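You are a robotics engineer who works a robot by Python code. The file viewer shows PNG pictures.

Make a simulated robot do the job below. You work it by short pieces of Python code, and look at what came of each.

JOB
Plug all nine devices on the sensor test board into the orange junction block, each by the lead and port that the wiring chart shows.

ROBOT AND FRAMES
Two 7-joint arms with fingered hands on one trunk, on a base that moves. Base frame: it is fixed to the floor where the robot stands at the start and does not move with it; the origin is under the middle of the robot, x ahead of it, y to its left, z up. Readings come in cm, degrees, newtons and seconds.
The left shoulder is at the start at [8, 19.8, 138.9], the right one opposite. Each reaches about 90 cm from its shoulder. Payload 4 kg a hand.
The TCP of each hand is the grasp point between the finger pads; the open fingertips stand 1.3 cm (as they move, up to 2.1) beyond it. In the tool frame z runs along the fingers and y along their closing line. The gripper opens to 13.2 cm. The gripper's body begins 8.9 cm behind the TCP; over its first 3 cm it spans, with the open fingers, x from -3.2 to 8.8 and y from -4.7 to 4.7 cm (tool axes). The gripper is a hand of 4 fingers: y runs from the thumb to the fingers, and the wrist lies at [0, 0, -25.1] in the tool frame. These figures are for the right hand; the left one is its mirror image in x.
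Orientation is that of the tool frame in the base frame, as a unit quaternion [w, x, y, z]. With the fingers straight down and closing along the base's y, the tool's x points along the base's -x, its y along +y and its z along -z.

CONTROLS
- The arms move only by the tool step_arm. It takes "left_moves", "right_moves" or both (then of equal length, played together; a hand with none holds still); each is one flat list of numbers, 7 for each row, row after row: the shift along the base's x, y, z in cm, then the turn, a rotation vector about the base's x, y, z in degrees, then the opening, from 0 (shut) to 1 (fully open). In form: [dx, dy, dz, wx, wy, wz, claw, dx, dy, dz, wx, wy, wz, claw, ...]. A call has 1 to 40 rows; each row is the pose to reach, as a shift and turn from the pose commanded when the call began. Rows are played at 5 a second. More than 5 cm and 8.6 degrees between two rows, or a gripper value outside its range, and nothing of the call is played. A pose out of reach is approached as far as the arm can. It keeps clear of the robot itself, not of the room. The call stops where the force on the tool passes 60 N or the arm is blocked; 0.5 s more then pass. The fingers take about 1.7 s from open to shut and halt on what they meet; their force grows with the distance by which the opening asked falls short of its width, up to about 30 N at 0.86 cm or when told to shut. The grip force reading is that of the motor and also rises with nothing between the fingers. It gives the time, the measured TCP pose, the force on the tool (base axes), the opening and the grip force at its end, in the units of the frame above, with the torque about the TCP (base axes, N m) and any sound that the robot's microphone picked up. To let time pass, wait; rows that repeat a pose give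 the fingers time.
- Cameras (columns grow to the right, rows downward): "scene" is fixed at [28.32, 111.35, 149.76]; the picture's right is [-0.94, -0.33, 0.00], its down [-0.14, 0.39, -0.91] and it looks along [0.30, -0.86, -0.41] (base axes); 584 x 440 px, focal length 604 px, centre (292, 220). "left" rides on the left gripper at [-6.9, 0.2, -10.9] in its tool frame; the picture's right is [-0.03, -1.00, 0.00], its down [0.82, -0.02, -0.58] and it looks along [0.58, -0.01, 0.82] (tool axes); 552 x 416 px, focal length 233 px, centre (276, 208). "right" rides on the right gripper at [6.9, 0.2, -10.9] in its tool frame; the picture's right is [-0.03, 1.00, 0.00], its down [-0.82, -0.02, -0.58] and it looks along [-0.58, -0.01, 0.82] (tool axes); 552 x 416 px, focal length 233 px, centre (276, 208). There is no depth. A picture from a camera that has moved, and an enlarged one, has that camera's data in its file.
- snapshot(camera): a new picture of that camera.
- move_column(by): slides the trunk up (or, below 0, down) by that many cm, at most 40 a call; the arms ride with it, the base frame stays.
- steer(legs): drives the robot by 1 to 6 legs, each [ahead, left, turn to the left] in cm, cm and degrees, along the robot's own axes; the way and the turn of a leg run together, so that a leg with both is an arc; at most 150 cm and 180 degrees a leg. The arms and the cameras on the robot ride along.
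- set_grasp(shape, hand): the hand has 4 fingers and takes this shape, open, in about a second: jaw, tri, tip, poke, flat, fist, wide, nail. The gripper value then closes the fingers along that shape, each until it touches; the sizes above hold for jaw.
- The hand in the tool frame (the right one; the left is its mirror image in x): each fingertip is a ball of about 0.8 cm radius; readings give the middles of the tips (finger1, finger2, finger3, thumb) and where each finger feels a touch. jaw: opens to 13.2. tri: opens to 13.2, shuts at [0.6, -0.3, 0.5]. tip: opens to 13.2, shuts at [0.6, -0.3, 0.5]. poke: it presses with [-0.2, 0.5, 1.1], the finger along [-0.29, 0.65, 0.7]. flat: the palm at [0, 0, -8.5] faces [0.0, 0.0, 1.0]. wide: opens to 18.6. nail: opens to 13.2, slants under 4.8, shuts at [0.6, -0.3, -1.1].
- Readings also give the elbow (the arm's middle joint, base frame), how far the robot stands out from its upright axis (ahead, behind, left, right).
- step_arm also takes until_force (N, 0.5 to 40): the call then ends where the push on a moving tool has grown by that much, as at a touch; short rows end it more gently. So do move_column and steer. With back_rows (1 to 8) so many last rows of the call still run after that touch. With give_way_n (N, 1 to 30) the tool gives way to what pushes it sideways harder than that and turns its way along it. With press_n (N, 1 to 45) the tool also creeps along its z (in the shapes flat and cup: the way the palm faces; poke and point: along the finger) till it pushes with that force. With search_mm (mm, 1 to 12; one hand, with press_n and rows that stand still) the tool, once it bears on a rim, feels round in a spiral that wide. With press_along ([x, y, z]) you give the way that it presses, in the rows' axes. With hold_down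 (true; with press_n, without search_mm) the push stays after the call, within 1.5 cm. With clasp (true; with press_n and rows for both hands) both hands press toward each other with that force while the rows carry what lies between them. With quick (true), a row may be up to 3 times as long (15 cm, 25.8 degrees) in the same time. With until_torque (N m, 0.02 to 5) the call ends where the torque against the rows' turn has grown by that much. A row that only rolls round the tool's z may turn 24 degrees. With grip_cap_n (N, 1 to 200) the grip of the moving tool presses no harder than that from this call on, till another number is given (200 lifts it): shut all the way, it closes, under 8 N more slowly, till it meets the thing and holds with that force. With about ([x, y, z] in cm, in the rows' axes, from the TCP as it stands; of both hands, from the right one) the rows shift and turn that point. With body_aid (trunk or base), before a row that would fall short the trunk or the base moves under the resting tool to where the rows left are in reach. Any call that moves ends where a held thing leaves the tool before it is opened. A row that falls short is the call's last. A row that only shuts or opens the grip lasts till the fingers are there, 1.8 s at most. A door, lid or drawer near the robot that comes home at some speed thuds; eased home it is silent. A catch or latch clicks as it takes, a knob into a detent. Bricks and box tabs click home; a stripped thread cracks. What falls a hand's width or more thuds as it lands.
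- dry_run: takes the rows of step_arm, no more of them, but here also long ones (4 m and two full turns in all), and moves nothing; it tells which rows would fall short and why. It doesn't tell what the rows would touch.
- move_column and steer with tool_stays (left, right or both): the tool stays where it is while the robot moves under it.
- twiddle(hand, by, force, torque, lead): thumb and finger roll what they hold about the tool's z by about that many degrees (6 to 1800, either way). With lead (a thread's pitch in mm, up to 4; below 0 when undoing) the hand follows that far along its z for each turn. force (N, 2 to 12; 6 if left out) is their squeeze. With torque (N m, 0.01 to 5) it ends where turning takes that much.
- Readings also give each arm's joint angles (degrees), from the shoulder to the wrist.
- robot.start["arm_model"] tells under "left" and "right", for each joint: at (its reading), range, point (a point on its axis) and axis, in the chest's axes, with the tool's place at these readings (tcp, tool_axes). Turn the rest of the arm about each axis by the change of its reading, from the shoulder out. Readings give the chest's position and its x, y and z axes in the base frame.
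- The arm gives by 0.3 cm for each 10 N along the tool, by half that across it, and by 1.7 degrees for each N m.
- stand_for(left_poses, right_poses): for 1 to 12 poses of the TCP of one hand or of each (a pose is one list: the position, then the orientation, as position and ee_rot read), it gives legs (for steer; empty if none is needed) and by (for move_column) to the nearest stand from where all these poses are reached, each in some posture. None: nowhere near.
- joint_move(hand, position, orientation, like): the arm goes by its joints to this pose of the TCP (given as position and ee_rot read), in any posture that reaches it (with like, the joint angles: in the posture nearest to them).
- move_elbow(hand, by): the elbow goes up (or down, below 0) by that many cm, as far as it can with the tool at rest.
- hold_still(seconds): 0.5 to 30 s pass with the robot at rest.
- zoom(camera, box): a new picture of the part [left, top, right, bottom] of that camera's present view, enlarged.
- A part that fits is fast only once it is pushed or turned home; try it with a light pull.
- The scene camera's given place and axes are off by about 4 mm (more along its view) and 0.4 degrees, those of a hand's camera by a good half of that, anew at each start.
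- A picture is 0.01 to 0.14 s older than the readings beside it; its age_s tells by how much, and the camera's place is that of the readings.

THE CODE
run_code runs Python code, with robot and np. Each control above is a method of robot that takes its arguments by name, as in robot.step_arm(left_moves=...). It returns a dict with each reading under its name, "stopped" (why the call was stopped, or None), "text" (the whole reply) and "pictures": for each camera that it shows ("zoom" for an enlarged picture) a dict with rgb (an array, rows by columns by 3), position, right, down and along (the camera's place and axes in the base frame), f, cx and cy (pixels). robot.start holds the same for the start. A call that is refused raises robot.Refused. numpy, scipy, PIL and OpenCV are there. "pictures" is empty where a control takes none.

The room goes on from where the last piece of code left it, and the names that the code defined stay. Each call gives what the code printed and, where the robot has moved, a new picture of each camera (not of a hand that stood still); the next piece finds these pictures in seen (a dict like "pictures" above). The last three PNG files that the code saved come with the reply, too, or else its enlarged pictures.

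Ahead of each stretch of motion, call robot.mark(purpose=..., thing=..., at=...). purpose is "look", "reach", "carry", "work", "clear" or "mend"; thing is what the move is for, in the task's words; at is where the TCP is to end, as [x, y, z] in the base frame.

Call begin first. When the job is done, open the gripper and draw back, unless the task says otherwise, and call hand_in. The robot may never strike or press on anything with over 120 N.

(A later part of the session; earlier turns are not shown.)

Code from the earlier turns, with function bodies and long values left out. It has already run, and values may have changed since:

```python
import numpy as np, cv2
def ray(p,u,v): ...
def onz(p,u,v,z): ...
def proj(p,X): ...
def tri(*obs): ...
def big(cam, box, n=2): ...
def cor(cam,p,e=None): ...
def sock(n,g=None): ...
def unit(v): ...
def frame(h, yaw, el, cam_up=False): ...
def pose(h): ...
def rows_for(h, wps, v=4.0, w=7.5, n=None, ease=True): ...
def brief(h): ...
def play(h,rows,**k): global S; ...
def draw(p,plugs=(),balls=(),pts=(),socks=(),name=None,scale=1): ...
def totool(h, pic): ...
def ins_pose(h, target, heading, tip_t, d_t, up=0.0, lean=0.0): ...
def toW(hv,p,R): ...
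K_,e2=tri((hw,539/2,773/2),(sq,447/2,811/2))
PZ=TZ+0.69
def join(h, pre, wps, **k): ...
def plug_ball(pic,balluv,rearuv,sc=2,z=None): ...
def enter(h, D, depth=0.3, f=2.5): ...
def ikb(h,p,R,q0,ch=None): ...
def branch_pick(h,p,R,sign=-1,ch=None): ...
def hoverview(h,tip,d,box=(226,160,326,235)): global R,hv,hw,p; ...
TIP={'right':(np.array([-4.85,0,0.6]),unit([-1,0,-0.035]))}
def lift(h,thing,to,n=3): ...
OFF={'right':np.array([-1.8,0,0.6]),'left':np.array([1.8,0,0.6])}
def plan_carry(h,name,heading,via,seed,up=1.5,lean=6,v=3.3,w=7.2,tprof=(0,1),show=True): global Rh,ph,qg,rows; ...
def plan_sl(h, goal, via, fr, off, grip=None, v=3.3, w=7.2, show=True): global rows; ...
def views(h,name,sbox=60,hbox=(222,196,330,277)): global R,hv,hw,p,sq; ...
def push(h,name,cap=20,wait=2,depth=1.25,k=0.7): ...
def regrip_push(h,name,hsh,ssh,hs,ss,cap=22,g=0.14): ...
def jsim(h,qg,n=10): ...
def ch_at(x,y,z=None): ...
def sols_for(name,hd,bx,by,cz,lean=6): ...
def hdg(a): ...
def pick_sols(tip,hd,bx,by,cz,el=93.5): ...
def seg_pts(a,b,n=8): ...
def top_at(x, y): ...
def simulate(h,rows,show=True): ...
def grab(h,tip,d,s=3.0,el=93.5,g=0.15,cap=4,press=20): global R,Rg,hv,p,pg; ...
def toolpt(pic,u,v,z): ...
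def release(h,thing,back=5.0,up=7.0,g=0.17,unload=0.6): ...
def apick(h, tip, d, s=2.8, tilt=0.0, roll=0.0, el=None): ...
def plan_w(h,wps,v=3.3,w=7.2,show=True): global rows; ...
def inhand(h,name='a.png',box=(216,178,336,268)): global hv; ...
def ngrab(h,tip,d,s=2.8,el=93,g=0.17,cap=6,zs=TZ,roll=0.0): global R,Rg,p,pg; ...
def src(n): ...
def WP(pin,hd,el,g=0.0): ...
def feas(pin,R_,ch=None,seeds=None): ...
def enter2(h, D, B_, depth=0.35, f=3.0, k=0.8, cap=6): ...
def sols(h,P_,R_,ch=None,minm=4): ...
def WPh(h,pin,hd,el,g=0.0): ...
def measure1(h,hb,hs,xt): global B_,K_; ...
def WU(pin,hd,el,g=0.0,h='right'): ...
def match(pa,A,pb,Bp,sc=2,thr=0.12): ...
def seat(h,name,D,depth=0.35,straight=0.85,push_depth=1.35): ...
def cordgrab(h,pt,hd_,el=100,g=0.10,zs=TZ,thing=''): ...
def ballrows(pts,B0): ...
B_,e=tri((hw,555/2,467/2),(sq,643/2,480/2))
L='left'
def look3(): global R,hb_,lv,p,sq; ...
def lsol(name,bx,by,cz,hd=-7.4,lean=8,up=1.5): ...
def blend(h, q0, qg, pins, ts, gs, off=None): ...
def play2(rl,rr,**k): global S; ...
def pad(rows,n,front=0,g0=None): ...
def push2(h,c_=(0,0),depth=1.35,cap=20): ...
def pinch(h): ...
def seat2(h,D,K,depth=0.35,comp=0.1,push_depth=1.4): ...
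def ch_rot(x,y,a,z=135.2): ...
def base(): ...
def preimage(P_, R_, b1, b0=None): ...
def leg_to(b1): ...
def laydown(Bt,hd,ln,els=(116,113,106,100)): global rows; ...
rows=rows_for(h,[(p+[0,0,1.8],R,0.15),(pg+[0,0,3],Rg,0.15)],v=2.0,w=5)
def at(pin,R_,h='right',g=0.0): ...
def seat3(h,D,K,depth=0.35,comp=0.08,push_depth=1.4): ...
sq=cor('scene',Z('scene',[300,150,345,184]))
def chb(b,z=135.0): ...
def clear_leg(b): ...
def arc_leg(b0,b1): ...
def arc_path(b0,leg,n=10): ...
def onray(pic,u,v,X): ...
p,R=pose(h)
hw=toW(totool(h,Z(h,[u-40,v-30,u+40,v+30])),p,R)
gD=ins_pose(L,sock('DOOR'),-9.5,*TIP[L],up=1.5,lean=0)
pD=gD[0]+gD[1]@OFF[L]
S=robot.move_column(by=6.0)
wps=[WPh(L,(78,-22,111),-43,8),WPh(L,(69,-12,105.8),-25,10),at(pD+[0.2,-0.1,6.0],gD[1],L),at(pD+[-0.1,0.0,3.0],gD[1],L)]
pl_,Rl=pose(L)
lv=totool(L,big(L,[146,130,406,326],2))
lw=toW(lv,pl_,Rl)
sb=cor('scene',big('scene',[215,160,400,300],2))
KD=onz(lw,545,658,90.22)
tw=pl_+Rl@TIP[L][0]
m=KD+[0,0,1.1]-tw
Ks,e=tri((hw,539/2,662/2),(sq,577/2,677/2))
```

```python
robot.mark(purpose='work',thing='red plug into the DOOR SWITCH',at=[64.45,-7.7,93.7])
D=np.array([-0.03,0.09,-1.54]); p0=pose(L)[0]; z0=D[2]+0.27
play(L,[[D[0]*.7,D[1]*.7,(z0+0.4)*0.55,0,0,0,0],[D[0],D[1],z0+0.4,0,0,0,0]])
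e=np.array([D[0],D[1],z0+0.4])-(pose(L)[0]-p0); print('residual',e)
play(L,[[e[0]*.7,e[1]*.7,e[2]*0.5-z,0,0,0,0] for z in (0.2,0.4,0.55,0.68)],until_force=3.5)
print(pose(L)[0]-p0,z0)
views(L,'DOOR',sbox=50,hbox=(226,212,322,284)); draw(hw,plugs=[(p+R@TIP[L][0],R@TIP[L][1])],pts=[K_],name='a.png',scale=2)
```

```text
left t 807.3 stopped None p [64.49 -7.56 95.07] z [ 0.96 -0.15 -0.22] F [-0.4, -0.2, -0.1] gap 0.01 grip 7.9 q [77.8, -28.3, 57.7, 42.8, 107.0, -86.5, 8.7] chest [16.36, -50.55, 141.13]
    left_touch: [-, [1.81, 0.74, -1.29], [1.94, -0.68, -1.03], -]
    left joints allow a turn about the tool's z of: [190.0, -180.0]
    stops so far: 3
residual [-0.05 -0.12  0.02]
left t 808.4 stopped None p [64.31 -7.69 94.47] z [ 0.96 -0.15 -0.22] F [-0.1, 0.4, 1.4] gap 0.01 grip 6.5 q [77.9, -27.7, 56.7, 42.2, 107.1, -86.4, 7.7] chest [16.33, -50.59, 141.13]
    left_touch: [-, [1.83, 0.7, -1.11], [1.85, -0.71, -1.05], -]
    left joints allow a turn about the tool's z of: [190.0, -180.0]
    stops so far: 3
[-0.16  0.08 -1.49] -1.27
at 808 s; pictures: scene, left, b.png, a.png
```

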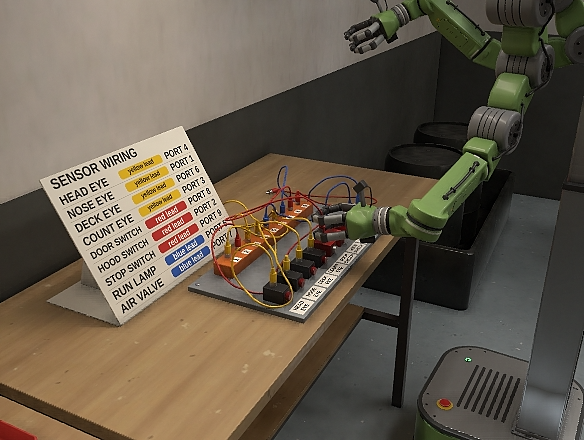

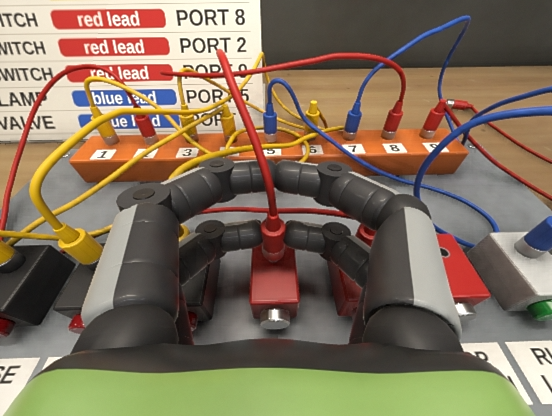

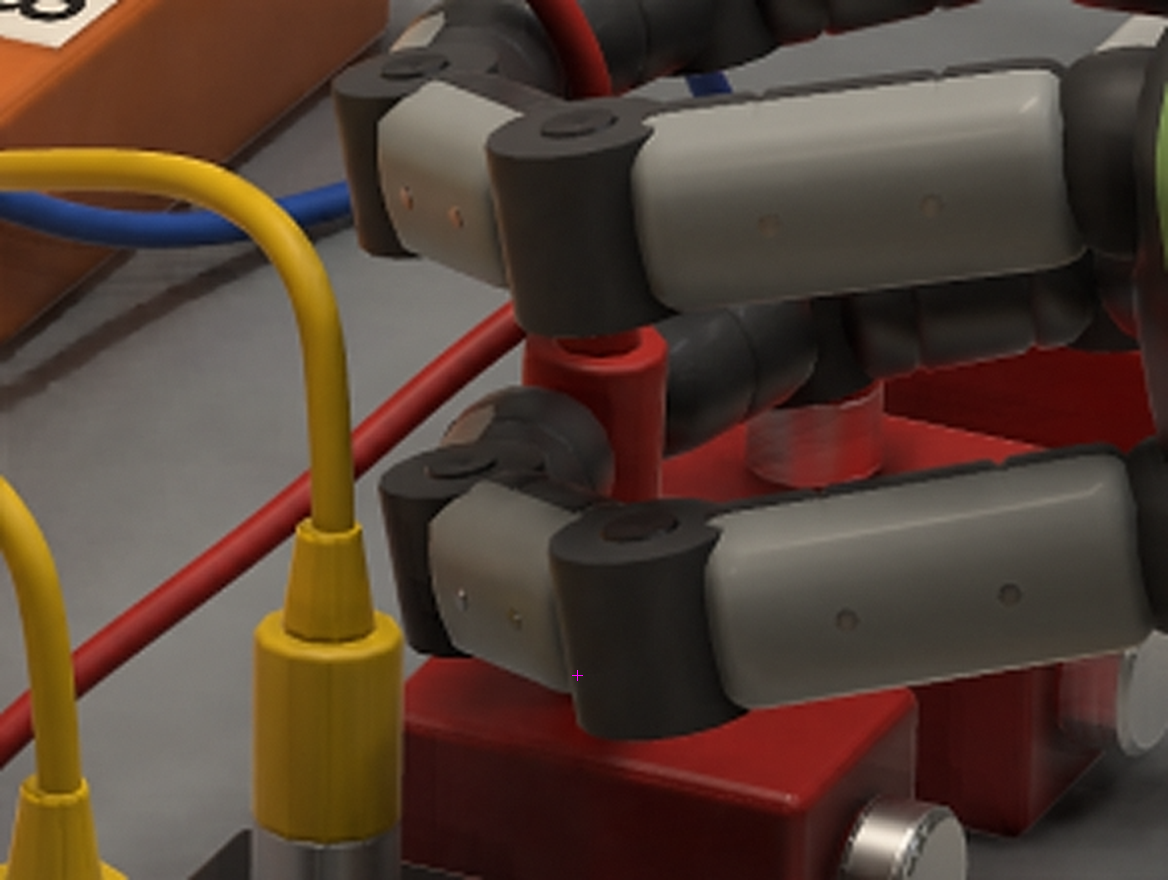

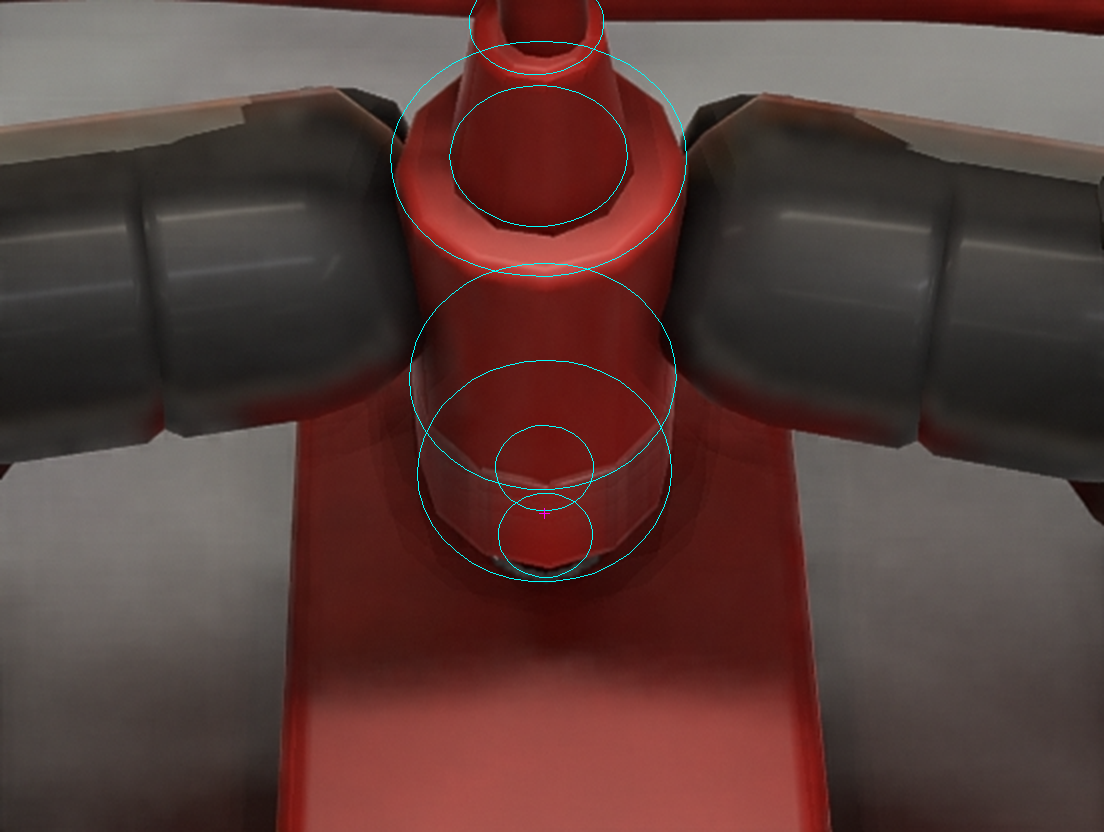

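```python
ok=push2(L,(0.07,0.0),depth=1.3); print(ok)
views(L,'DOOR',sbox=50,hbox=(226,212,322,284))
```

```text
left t 810.5 stopped None p [64.61 -7.69 93.46] z [ 0.96 -0.15 -0.23] F [-0.2, -0.5, 8.7] gap 0.01 grip 20.3 q [77.6, -25.8, 54.8, 40.9, 107.3, -85.6, 5.9] chest [16.18, -50.57, 141.1]
    left_touch: [-, [1.8, 0.62, -1.25], [1.93, -0.79, -1.18], -]
    left joints allow a turn about the tool's z of: [190.0, -180.0]
    heard: snap
    stops so far: 3
moved [ 0.3   0.   -1.01]
True
at 810 s; pictures: scene, left, a.png, b.png
```

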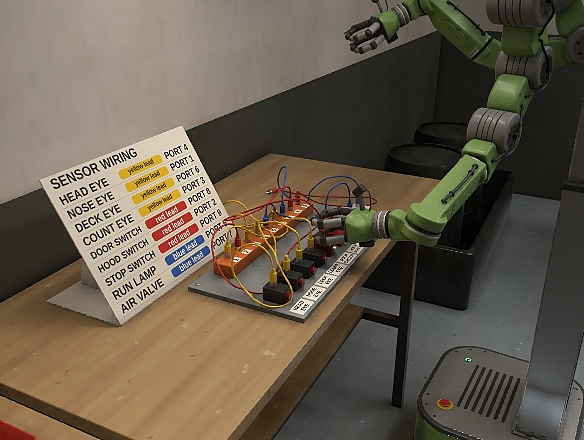

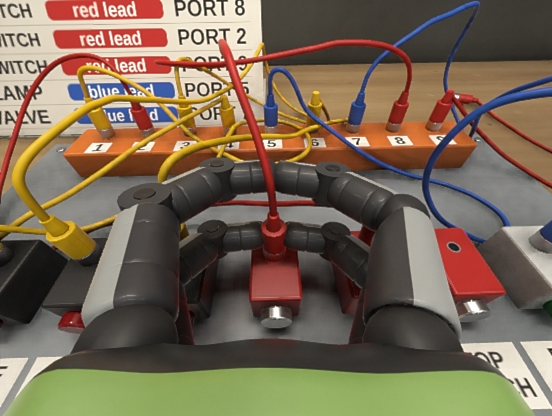

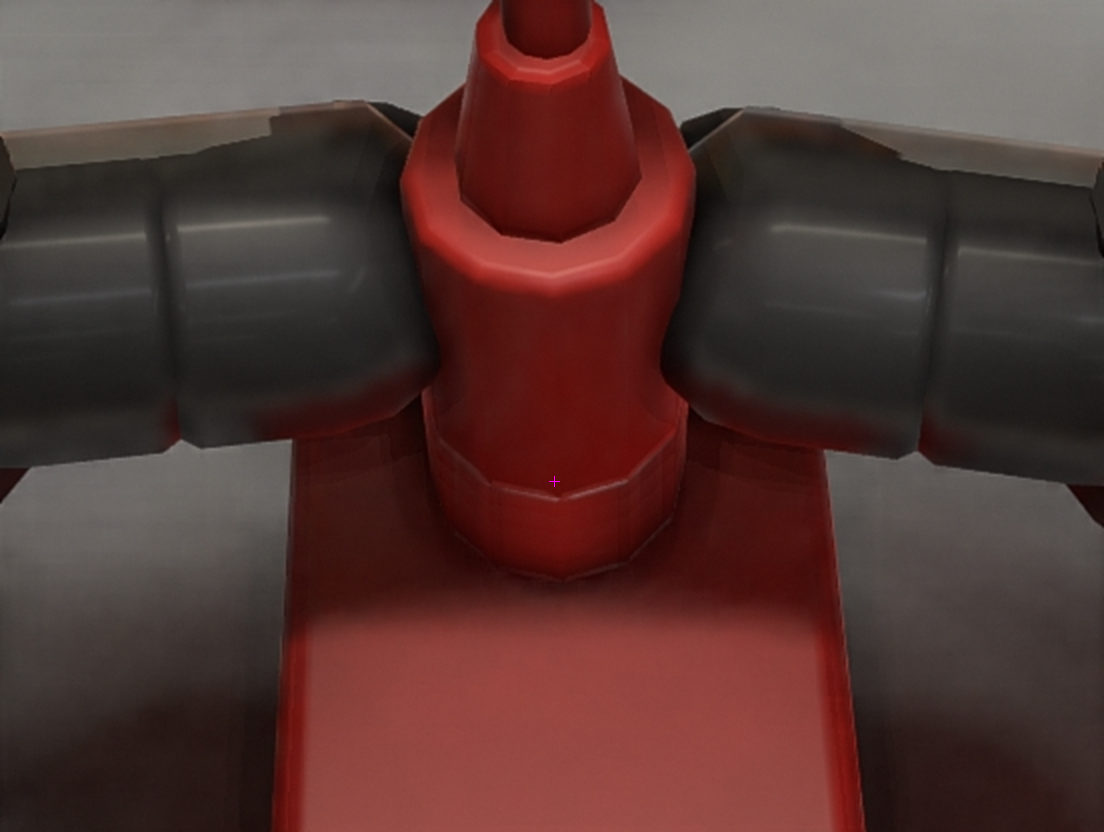

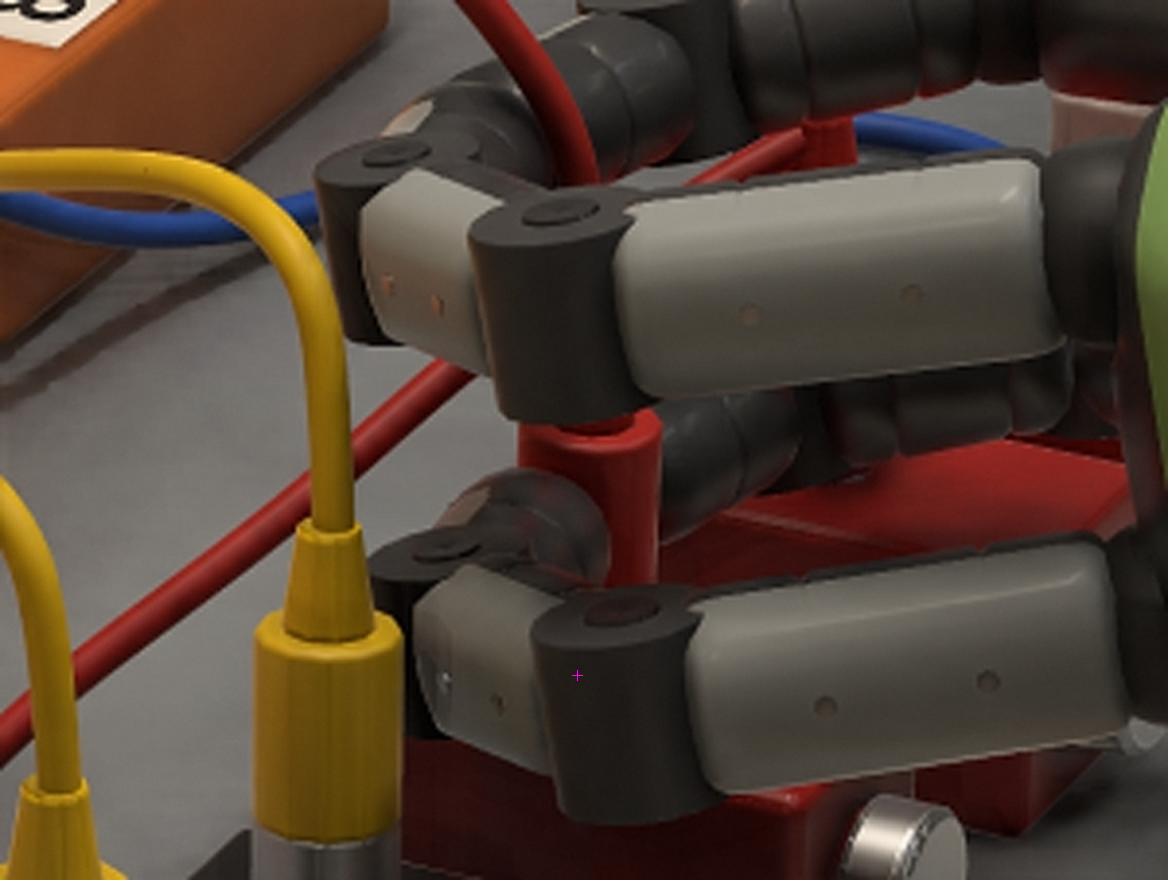

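```python
Ft=np.array([88.83,-39.1,PZ]); Fd=unit(Ft-np.array([86.57,-43.09,PZ])); print(np.degrees(np.arctan2(Fd[1],Fd[0])))
pF=apick(L,Ft,Fd,2.85,el=96); pinF=pF[0]+pF[1]@OFF[L]; print(pinF)
for z in (130,127,124): print(z,[np.round(q).astype(int).tolist() for q in sols(L,pF[0],pF[1],chb(base(),z))])
DROP=15.0
pl_,Rl=pose(L); fl=unit([Rl[0,2],Rl[1,2],0]); pin0=pl_+Rl@OFF[L]
w1=[at(pin0+[0,0,0.45],Rl,L,0.14),at(pin0-fl*1.5+[0,0,0.8],Rl,L,0.14),at(pin0-fl*3.6+[0,0,2.2],Rl,L,0.14),WPh(L,pin0-fl*4.2+[0,0,7],-16,13,0.15),WPh(L,(62,-10,105.5),-30,16,0.16)]
q1=sols(L,w1[-1][0],w1[-1][1]); print([np.round(q) for q in q1])
hovF=pinF+[0,0,4+DROP]; qg=sols(L,hovF-pF[1]@OFF[L],pF[1]); print([np.round(q) for q in qg])
w2=blend(L,q1[0],qg[0],[(68,-19,108.5),(76,-29,109),(83,-37.5,107.5),tuple(hovF)],[0.25,0.55,0.85,1.0],[0.16]*4); w2[-1]=at(hovF,pF[1],L,0.16)
for w_ in w2: print(np.round(w_[0],1),'z',np.round(w_[1][:,2],2),'x',np.round(w_[1][:,0],2))
print(plan_w(L,w1+w2,v=3.0,w=7.2))
```

```text
60.4720884295689
[ 87.43 -41.58  86.67]
130 [[3, 56, 11, 17, 38, -104, 11]]
127 [[3, 52, 18, 19, 42, -112, 15]]
124 [[3, 51, 24, 19, 45, -118, 19]]
[array([  77.,  -31.,   80.,   39.,  113., -118.,   36.]), array([  77.,  -19.,   51.,   67.,  117., -122.,   49.]), array([  77.,   -6.,   24.,   88.,  119., -125.,   56.])]
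[array([   3.,   50.,   27.,   19.,   48., -122.,   21.])]
[ 68.9 -20.7 109.3] z [ 0.58 -0.59 -0.56] x [-0.16  0.59 -0.79]
[ 76.1 -31.1 109. ] z [ 0.28 -0.52 -0.81] x [ 0.11  0.85 -0.51]
[ 82.3 -39.4 106.9] z [-0.02 -0.26 -0.97] x [ 0.37  0.9  -0.25]
[ 86.5 -43.2 104.8] z [-0.05 -0.09 -0.99] x [ 0.49  0.87 -0.1 ]
3 [61.2 -7.2 95.4] wrist [ 37.  -3. 101.] elb [ 28. -30. 114.] [ 83 -31  59  44 108 -93  11] 
6 [ 61.3  -8.3 103.9] wrist [ 39.   1. 110.] elb [ 29. -28. 116.] [  83  -30   71   45  112 -113   32] 
9 [ 65.1 -13.6 108.1] wrist [ 46.  -0. 117.] elb [ 31. -27. 118.] [  72  -30   78   47  110 -120   38] 
12 [ 68.8 -20.4 109.3] wrist [ 54.  -6. 123.] elb [ 33. -27. 119.] [  57  -29   81   52  100 -122   37] 
15 [ 73.2 -27.1 109.2] wrist [ 63. -13. 127.] elb [ 37. -27. 120.] [  40  -19   80   49   89 -125   36] 
18 [ 77.7 -33.4 108.8] wrist [ 73. -22. 130.] elb [ 44. -29. 123.] [  25   -1   74   39   79 -131   36] 
21 [ 82.1 -39.1 107. ] wrist [ 82. -32. 131.] elb [ 52. -32. 127.] [  11   26   55   25   66 -134   32] 
24 [ 86.5 -43.2 104.8] wrist [ 88. -41. 130.] elb [ 57. -37. 130.] [   3   50   26   21   48 -123   22] 
24 rows every row is in reach
True
at 810 s; pictures: scene
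```

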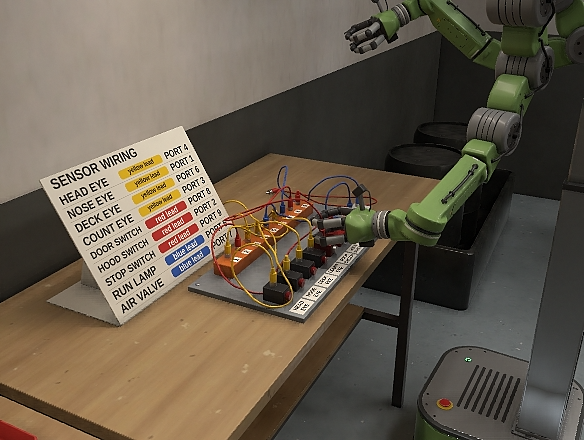

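```python
robot.mark(purpose='clear',thing='red plug in the DOOR SWITCH',at=list(map(float,w1[3][0])))
r1=rows_for(L,w1[:4],v=1.6,w=5,ease=False)
play(L,np.vstack([[[0,0,0.45,0,0,0,0.14]],r1]))
sb=cor('scene',big('scene',[215,160,400,300],2)); draw(sb,name='b.png')
```

```text
left t 812.6 stopped None p [ 60.47  -7.26 100.25] z [ 0.94 -0.27 -0.22] F [0.8, 0.3, -0.8] gap 2.0 grip 0.0 q [85.4, -30.5, 65.5, 44.5, 111.5, -107.2, 24.0] chest [16.3, -50.54, 141.19]
    left joints allow a turn about the tool's z of: [210.0, -160.0]
    stops so far: 3
at 813 s; pictures: scene, left, b.png
```

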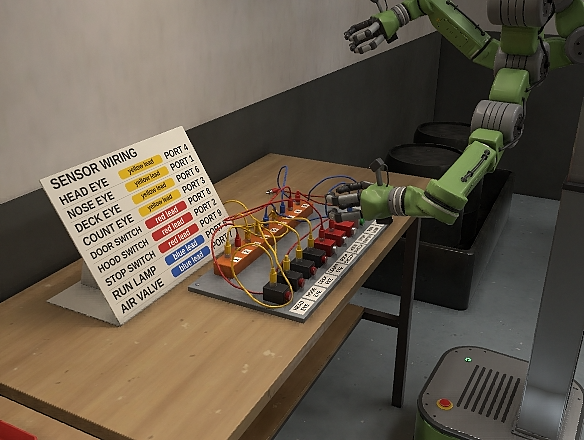

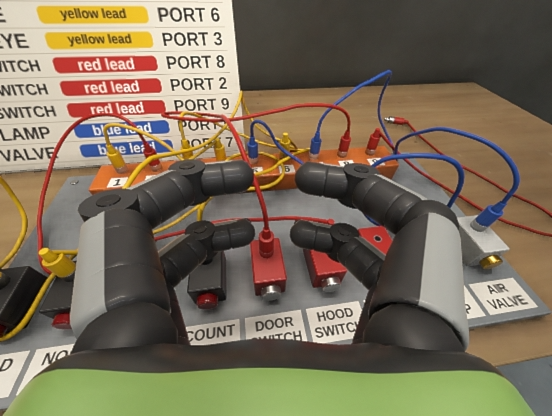

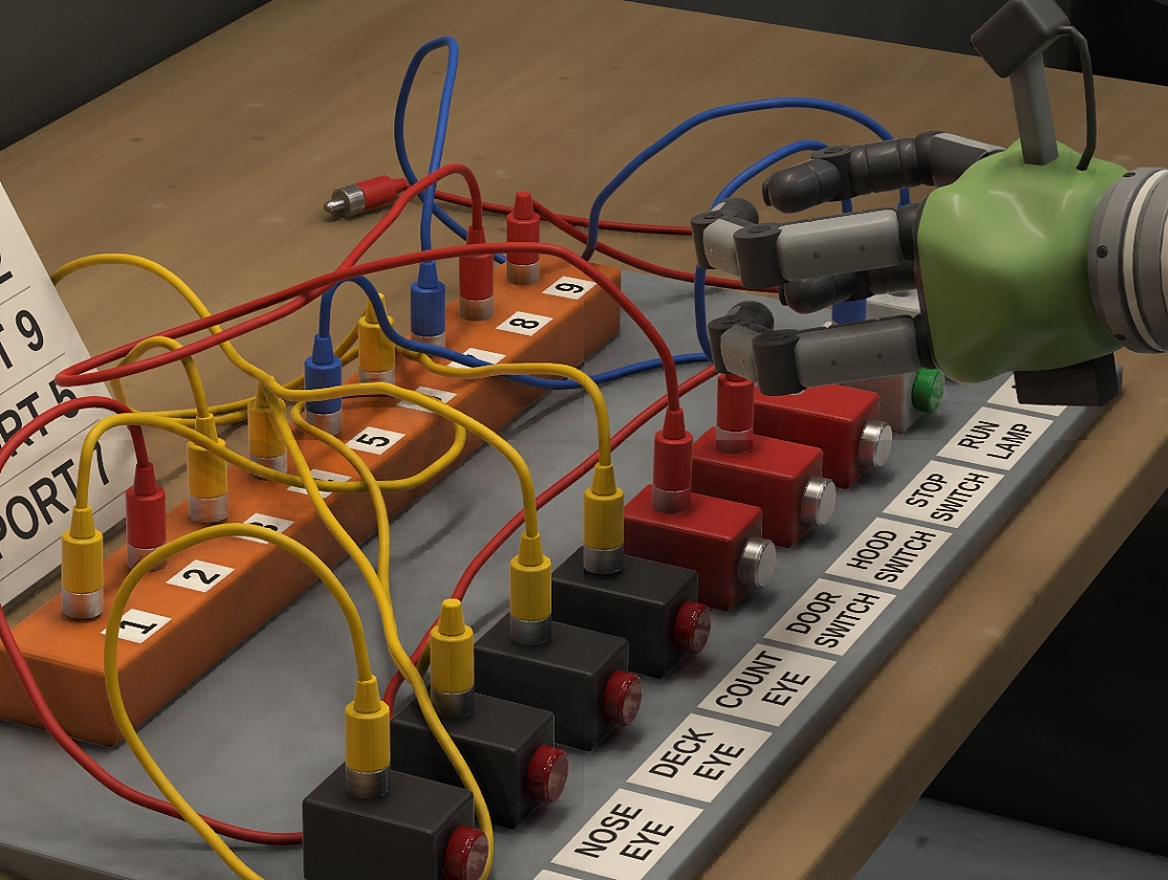

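```python
if plan_w(L,w1[4:]+w2,v=3.2,w=7.5,show=False):
    robot.mark(purpose='reach',thing="free plug of port 9's red lead",at=list(map(float,pF[0])))
    play(L,rows)
    if not S['stopped']:
        S=robot.move_column(by=-DROP); brief(L)
        hoverview(L,Ft,Fd,box=(196,130,356,270))
```

```text
19 rows every row is in reach
left t 817.4 stopped None p [ 86.71 -43.4  104.58] z [-0.06 -0.09 -0.99] F [0.1, -0.1, -0.8] gap 2.0 grip 0.1 q [3.0, 48.8, 27.8, 20.3, 48.2, -123.2, 22.0] chest [16.44, -50.61, 141.09]
    left joints allow a turn about the tool's z of: [200.0, -150.0]
    stops so far: 3
left t 819.7 stopped None p [ 86.56 -43.35  89.55] z [-0.06 -0.09 -0.99] F [-0.2, 0.5, -0.7] gap 2.0 grip 0.2 q [3.0, 48.5, 26.9, 22.3, 49.0, -124.5, 22.8] chest [16.48, -50.52, 126.21]
    stops so far: 3
at 820 s; pictures: scene, right, left, a.png
```

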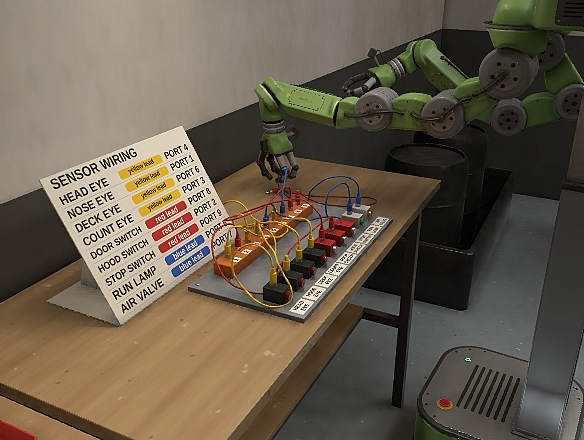

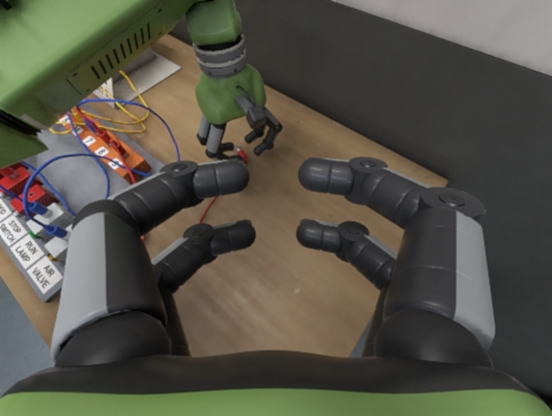

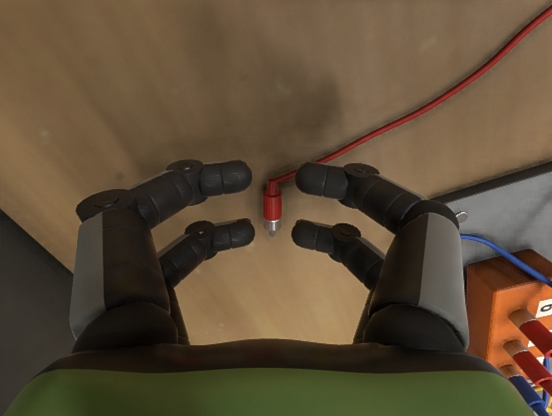

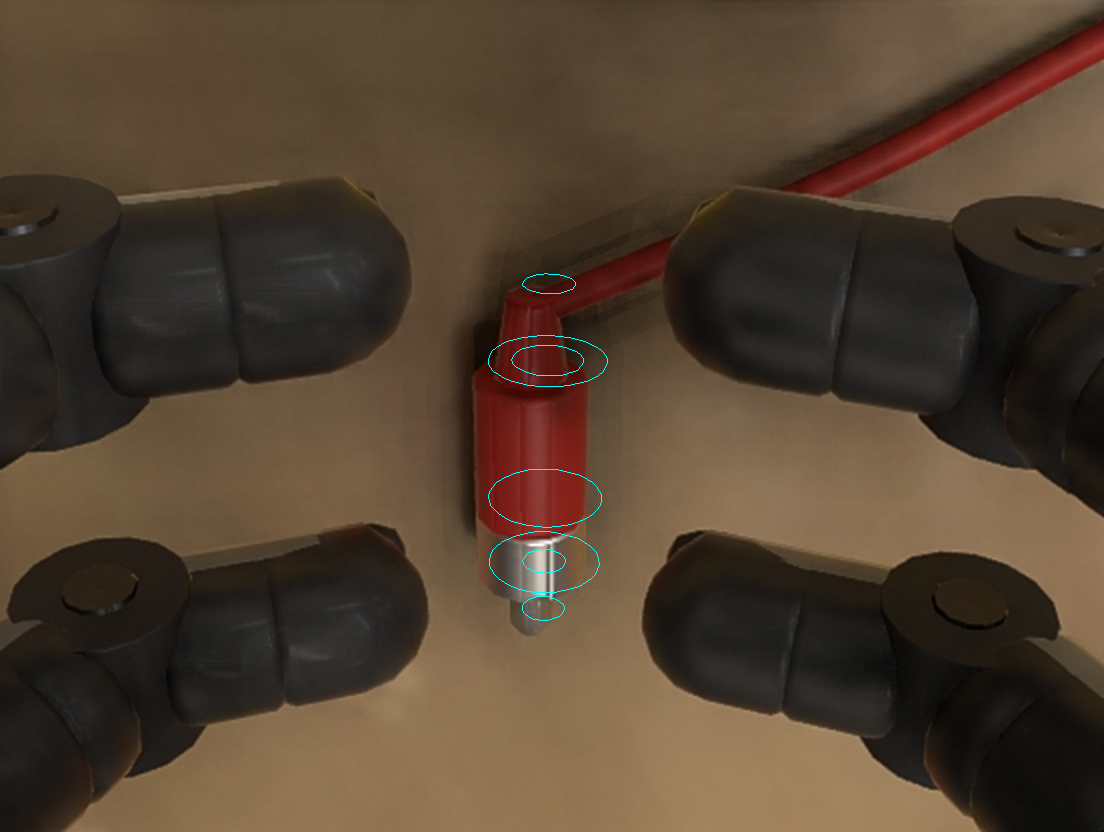

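```python
tb,db=plug_ball(hw,(530,616),(531,297))
ok=ngrab(L,tb,db,s=2.92,el=96,g=0.155,cap=7); print(ok,TIP[L])
if ok:
    robot.mark(purpose='carry',thing='red plug to the STOP SWITCH',at=[62.9,-19,96.2])
    play(L,[[0,0,0.9*i,0,0,0,0.0] for i in range(1,4)]); inhand(L,box=(196,160,356,280))
```

```text
len 4.74 tip [ 89.05 -39.06  86.67] heading 60.9
left t 820.7 stopped None p [ 86.65 -43.16  86.09] z [-0.05 -0.09 -0.99] F [0.6, 0.2, 0.2] gap 2.0 grip 0.0 q [3.3, 49.1, 21.2, 23.4, 45.3, -117.7, 18.7] chest [16.49, -50.52, 126.21]
    left joints allow a turn about the tool's z of: [190.0, -160.0]
    stops so far: 3
left t 823.9 stopped None p [ 86.6  -43.26  85.76] z [-0.05 -0.09 -0.99] F [-0.3, 0.6, 4.0] gap 0.35 grip 7.1 q [3.3, 49.5, 20.3, 23.4, 44.7, -116.8, 18.2] chest [16.4, -50.54, 125.98]
    left_touch: [-, [1.92, 0.75, -0.98], [1.94, -0.89, -0.98], -]
    left joints allow a turn about the tool's z of: [190.0, -160.0]
    stops so far: 3
at [-0.1   0.01 -0.03] [[-1.73, 0.37, -1.12], [1.8, 1.22, -1.15], [1.72, -1.27, -1.24], [-1.8, -0.68, -1.11]]
True (array([ 4.7 ,  0.  , -1.41]), array([ 0.99,  0.  , -0.1 ]))
left t 825.0 stopped None p [ 86.57 -43.01  88.22] z [-0.05 -0.09 -0.99] F [0.8, 0.3, 0.3] gap 0.33 grip 6.5 q [3.3, 47.9, 25.9, 22.6, 47.6, -121.7, 21.3] chest [16.46, -50.57, 126.15]
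    left_touch: [-, [1.79, 0.71, -1.11], [1.91, -0.66, -1.11], -]
    left joints allow a turn about the tool's z of: [200.0, -150.0]
    stops so far: 3
at 825 s; pictures: scene, left, a.png
```

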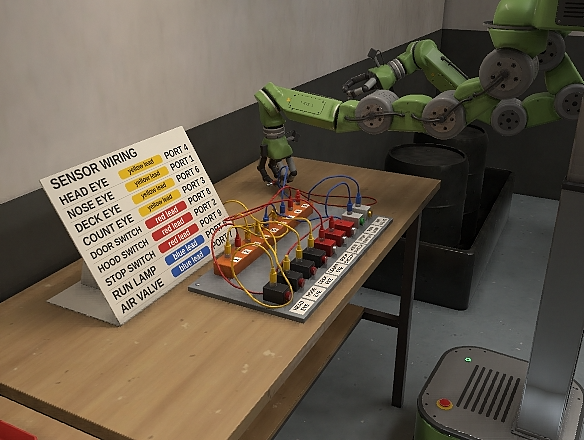

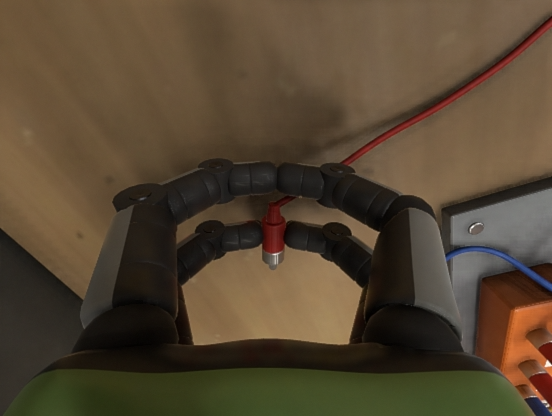

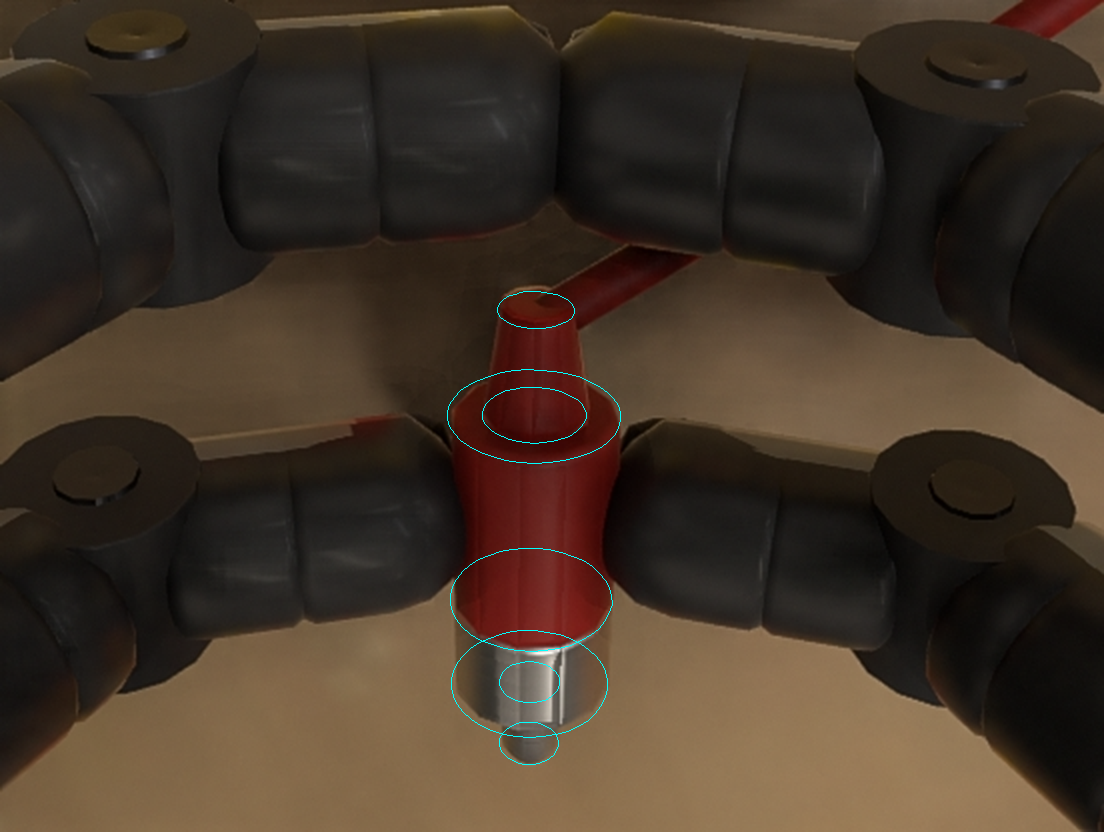

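```python
s0_=cor('scene',seen['scene'])
print('pallet',[np.round(onz(s0_,*uv,0)) for uv in [(468,310),(415,298),(510,215)]],'leg foot',np.round(onz(s0_,398,405,0)))
Rq=frame(L,-16,13,True); pq=np.array([60.47,-7.26,100.25])
for uv in [(1015,372),(1020,400),(1105,405),(1122,392)]:
    o,dv=ray(sb,*uv); ot,dt=Rq.T@(o-pq),Rq.T@dv
    print(uv,[np.round(ot+dt*(y-ot[1])/dt[1],1) for y in (1.2,2.5)])
TIP[L]=(np.array([4.66,-0.02,-1.35]),unit([1,-0.01,-0.08]))
gS=ins_pose(L,sock('STOP')+[0.1,0,0],-9.5,*TIP[L],up=1.4,lean=7); pS=gS[0]+gS[1]@OFF[L]; print(gS[0],gS[1][:,2],pS)
fS=unit([gS[1][0,2],gS[1][1,2],0])
for b in [(13.5,-63,-11),(12,-62,-11),(12,-64,-11)]:
    b=np.array(b,float); print(b,'leg',round(clear_leg(b),1))
    for off in ([0,0,-2.4],-fS*4.5+[0,0,2],-fS*4.5+[0,0,8]):
        print('   ',[np.round(q).astype(int).tolist() for q in sols(L,gS[0]+off,gS[1],chb(b,141))][:2])
```

```text
pallet [array([  31., -140.,    0.]), array([  55., -142.,    0.]), array([  15., -263.,    0.])] leg foot [ 49. -65.   0.]
(1015, 372) [array([  3.6,   1.2, -10.9]), array([  3.1,   2.5, -11.6])]
(1020, 400) [array([  4.6,   1.2, -10.9]), array([  4.1,   2.5, -11.7])]
(1105, 405) [array([  4.7,   1.2, -14. ]), array([  4.2,   2.5, -14.7])]
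(1122, 392) [array([  4.2,   1.2, -14.7]), array([  3.7,   2.5, -15.4])]
[ 62.97 -18.95  96.22] [ 0.99 -0.17 -0.04] [ 61.81 -18.74  94.47]
[ 13.5 -63.  -11. ] leg 6.6
    [[77, -13, 39, 38, 121, -91, 1], [77, 7, -9, 75, 118, -90, 9]]
    [[85, -24, 54, 41, 121, -100, 11], [85, -27, 75, 11, 122, -100, 0]]
    [[85, -33, 66, 46, 120, -100, 19], [85, -37, 89, 17, 121, -100, 9]]
[ 12. -62. -11.] leg 8.2
    [[74, -13, 38, 40, 121, -87, 0], [74, 6, -9, 76, 118, -86, 7]]
    [[82, -25, 53, 43, 120, -96, 10], [82, -28, 77, 11, 122, -97, -2]]
    [[82, -34, 65, 49, 118, -96, 18], [82, -39, 90, 16, 120, -96, 6]]
[ 12. -64. -11.] leg 7.8
    [[76, -9, 37, 37, 121, -89, 0], [76, 10, -9, 72, 118, -88, 7]]
    [[83, -20, 51, 40, 120, -98, 10], [83, -23, 72, 11, 122, -98, 0]]
    [[83, -29, 64, 45, 119, -98, 19], [83, -33, 86, 15, 120, -98, 8]]
at 825 s; pictures: none, as the robot has not moved
```

```python
robot.mark(purpose='carry',thing='red plug to the STOP SWITCH',at=list(map(float,gS[0])))
S=robot.move_column(by=15.0); brief(L)
bS=np.array([12.5,-63,base()[2]]); S=robot.steer(legs=[leg_to(bS)]); brief(L); print(base())
inhand(L,box=(196,160,356,280))
gS=ins_pose(L,sock('STOP')+[0.1,0,0],-9.5,*TIP[L],up=1.4,lean=6); pS=gS[0]+gS[1]@OFF[L]
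pre=pS-fS*4.5+[0,0,2.5]
q0=np.array(S[L+'_joint angles']); qg=sols(L,pre+[0,0,4]-gS[1]@OFF[L],gS[1]); print([np.round(q) for q in qg],pinch(L))
sb=cor('scene',big('scene',[235,130,410,280],2)); draw(sb,name='b.png')
```

```text
left t 827.4 stopped None p [ 86.69 -43.01 103.31] z [-0.05 -0.09 -0.99] F [0.0, 0.8, 0.1] gap 0.33 grip 7.1 q [3.3, 48.0, 26.7, 21.9, 47.8, -122.0, 21.4] chest [16.57, -50.57, 140.77]
    left_touch: [-, [1.78, 0.73, -1.02], [1.91, -0.67, -1.11], -]
    stops so far: 3
left t 829.4 stopped None p [ 83.01 -55.51 103.34] z [-0.05 -0.09 -0.99] F [0.0, 0.3, -0.5] gap 0.33 grip 6.7 q [3.3, 48.0, 26.7, 21.9, 47.8, -122.1, 21.5] chest [12.99, -63.2, 140.72]
    left_touch: [-, [1.75, 0.76, -1.2], [1.91, -0.78, -1.07], -]
    stops so far: 3
[ 12.47 -62.81 -10.8 ]
[array([ 84., -30.,  63.,  44., 121., -99.,  17.]), array([  84.,  -34.,   85.,   15.,  122., -100.,    6.]), array([ 84., -19.,  34.,  70., 120., -99.,  25.]), array([  84.,   -5.,    4.,   91.,  119., -100.,   30.])] [ 83.89 -53.86 104.3 ]
at 830 s; pictures: scene, right, left, a.png, b.png
```

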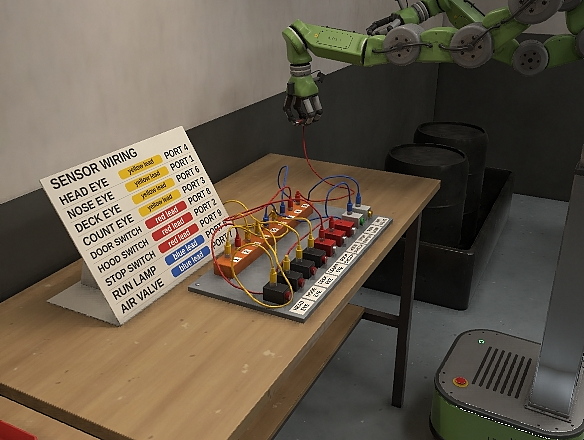

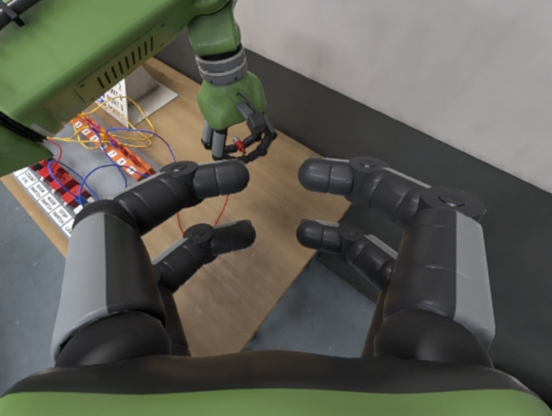

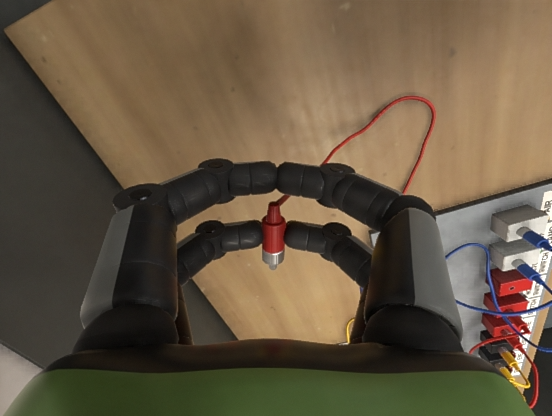

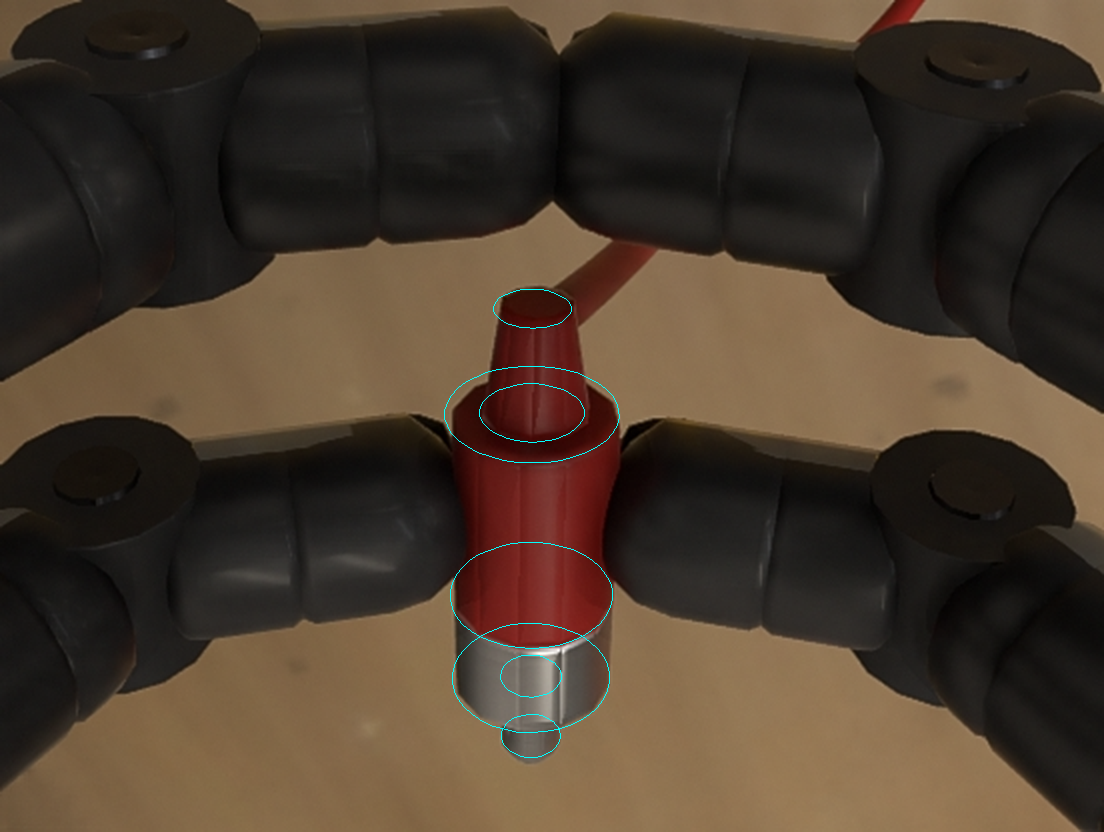

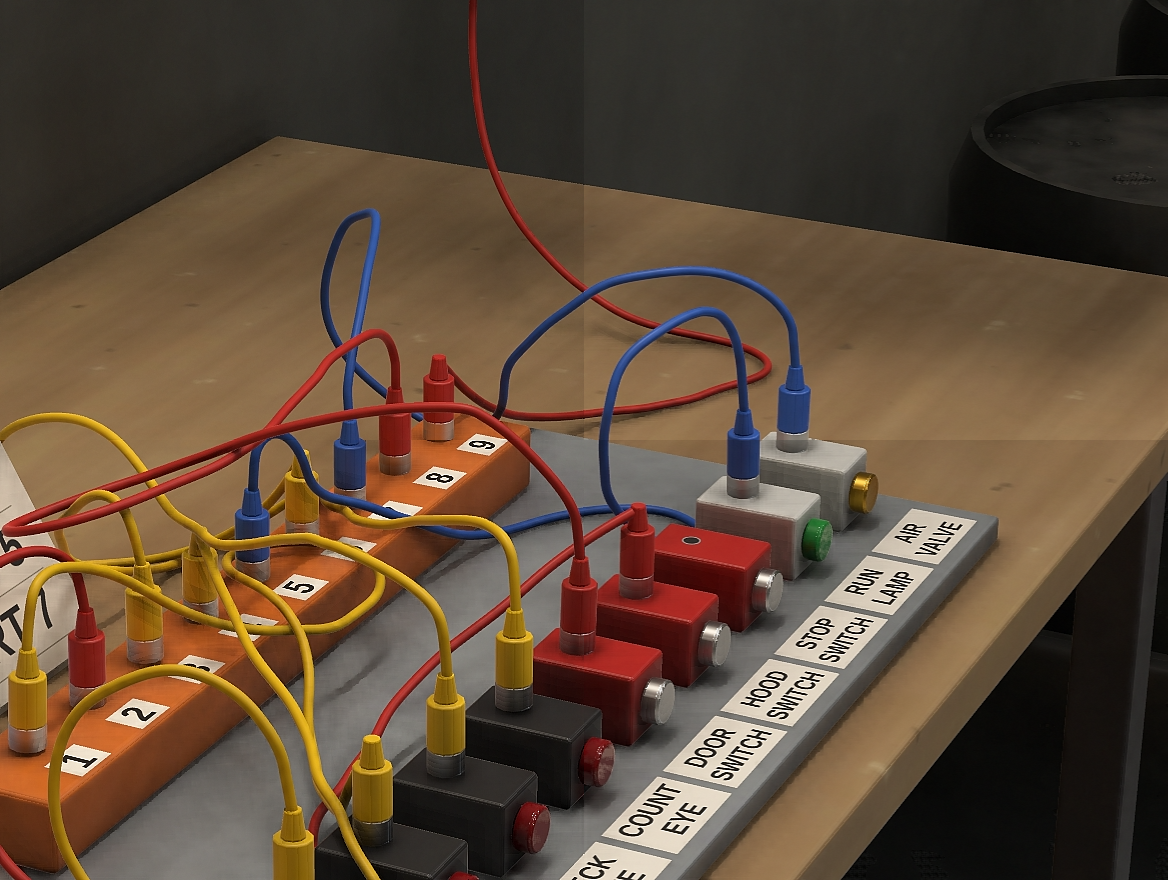

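```python
qg=sols(L,pre+[0,0,4]-gS[1]@OFF[L],gS[1])[0]
pins=[(79,-47,106),(72,-37,107.5),(65,-27,107),(59.5,-20.5,104.3),tuple(pre+[0,0,4])]
wps=blend(L,q0,qg,pins,[0.2,0.47,0.73,0.93,1.0],[0]*5); wps[-1]=at(pins[-1],gS[1],L); wps.append(at(pre,gS[1],L))
for w_ in wps: print(np.round(w_[0],1),'z',np.round(w_[1][:,2],2),'x',np.round(w_[1][:,0],2))
print(plan_w(L,wps,v=2.5,w=6))
```

```text
[ 78.5 -49.  105.6] z [ 0.04 -0.37 -0.93] x [ 0.3   0.89 -0.35]
[ 72.3 -39.1 107.8] z [ 0.48 -0.55 -0.68] x [ 0.1   0.81 -0.58]
[ 66.  -28.5 108.1] z [ 0.8  -0.48 -0.37] x [-0.06  0.54 -0.84]
[ 60.6 -21.2 105.9] z [ 0.96 -0.28 -0.1 ] x [-0.05  0.19 -0.98]
[ 58.5 -18.2 102.7] z [ 0.99 -0.17 -0.02] x [-0.02  0.01 -1.  ]
[ 58.5 -18.2  98.7] z [ 0.99 -0.17 -0.02] x [-0.02  0.01 -1.  ]
3 [ 80.1 -51.4 104.9] wrist [ 80. -45. 129.] elb [ 50. -45. 125.] [  11   29   48   27   63 -129   28] 
6 [ 76.7 -46.1 106.4] wrist [ 72. -35. 128.] elb [ 43. -41. 122.] [  23    7   64   38   75 -128   31] 
9 [ 73.5 -41.  107.6] wrist [ 63. -27. 126.] elb [ 36. -40. 119.] [  35  -11   71   51   82 -120   27] 
12 [ 70.2 -35.5 108. ] wrist [ 55. -22. 122.] elb [ 31. -40. 117.] [  48  -22   71   59   91 -113   23] 
15 [ 66.8 -29.7 108.1] wrist [ 48. -17. 118.] elb [ 28. -41. 116.] [  61  -28   69   61  100 -108   21] 
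18 [ 63.4 -24.8 107.5] wrist [ 41. -15. 113.] elb [ 26. -42. 115.] [  72  -31   66   59  109 -105   20] 
21 [ 60.  -20.3 105.4] wrist [ 36. -14. 108.] elb [ 25. -42. 114.] [  81  -31   61   54  117 -101   19] 
24 [ 58.5 -18.2  99.9] wrist [ 34. -14. 101.] elb [ 26. -41. 112.] [ 84 -25  53  46 121 -99  14] 
25 [ 58.5 -18.2  98.7] wrist [ 34. -14.  99.] elb [ 26. -41. 112.] [ 84 -23  51  44 121 -99  12] 
25 rows every row is in reach
True
at 830 s; pictures: scene
```

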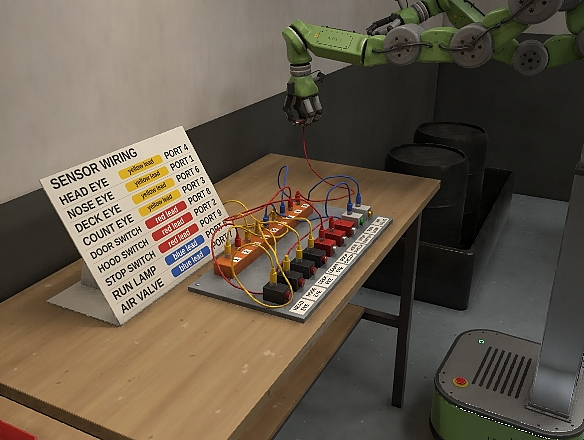

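```python
play(L,rows)
pl_,Rl=pose(L); lv=totool(L,big(L,[146,110,446,336],2)); lw=toW(lv,pl_,Rl); draw(lw,plugs=[(pl_+Rl@TIP[L][0],Rl@TIP[L][1])],pts=[sock('STOP')],name='a.png')
sb=cor('scene',big('scene',[265,150,410,260],2)); draw(sb,plugs=[(pl_+Rl@TIP[L][0],Rl@TIP[L][1])],pts=[sock('STOP')],name='b.png')
```

```text
left t 836.0 stopped None p [ 58.38 -17.71  98.9 ] z [ 0.99 -0.16 -0.03] F [-0.5, 0.4, -0.8] gap 0.28 grip 7.2 q [84.1, -24.0, 52.2, 45.0, 121.1, -98.9, 13.0] chest [12.7, -62.56, 140.29]
    left_touch: [-, [1.84, 0.58, -1.08], [1.87, -0.73, -1.15], -]
    left joints allow a turn about the tool's z of: [190.0, -170.0]
    stops so far: 3
at 836 s; pictures: scene, left, a.png, b.png
```

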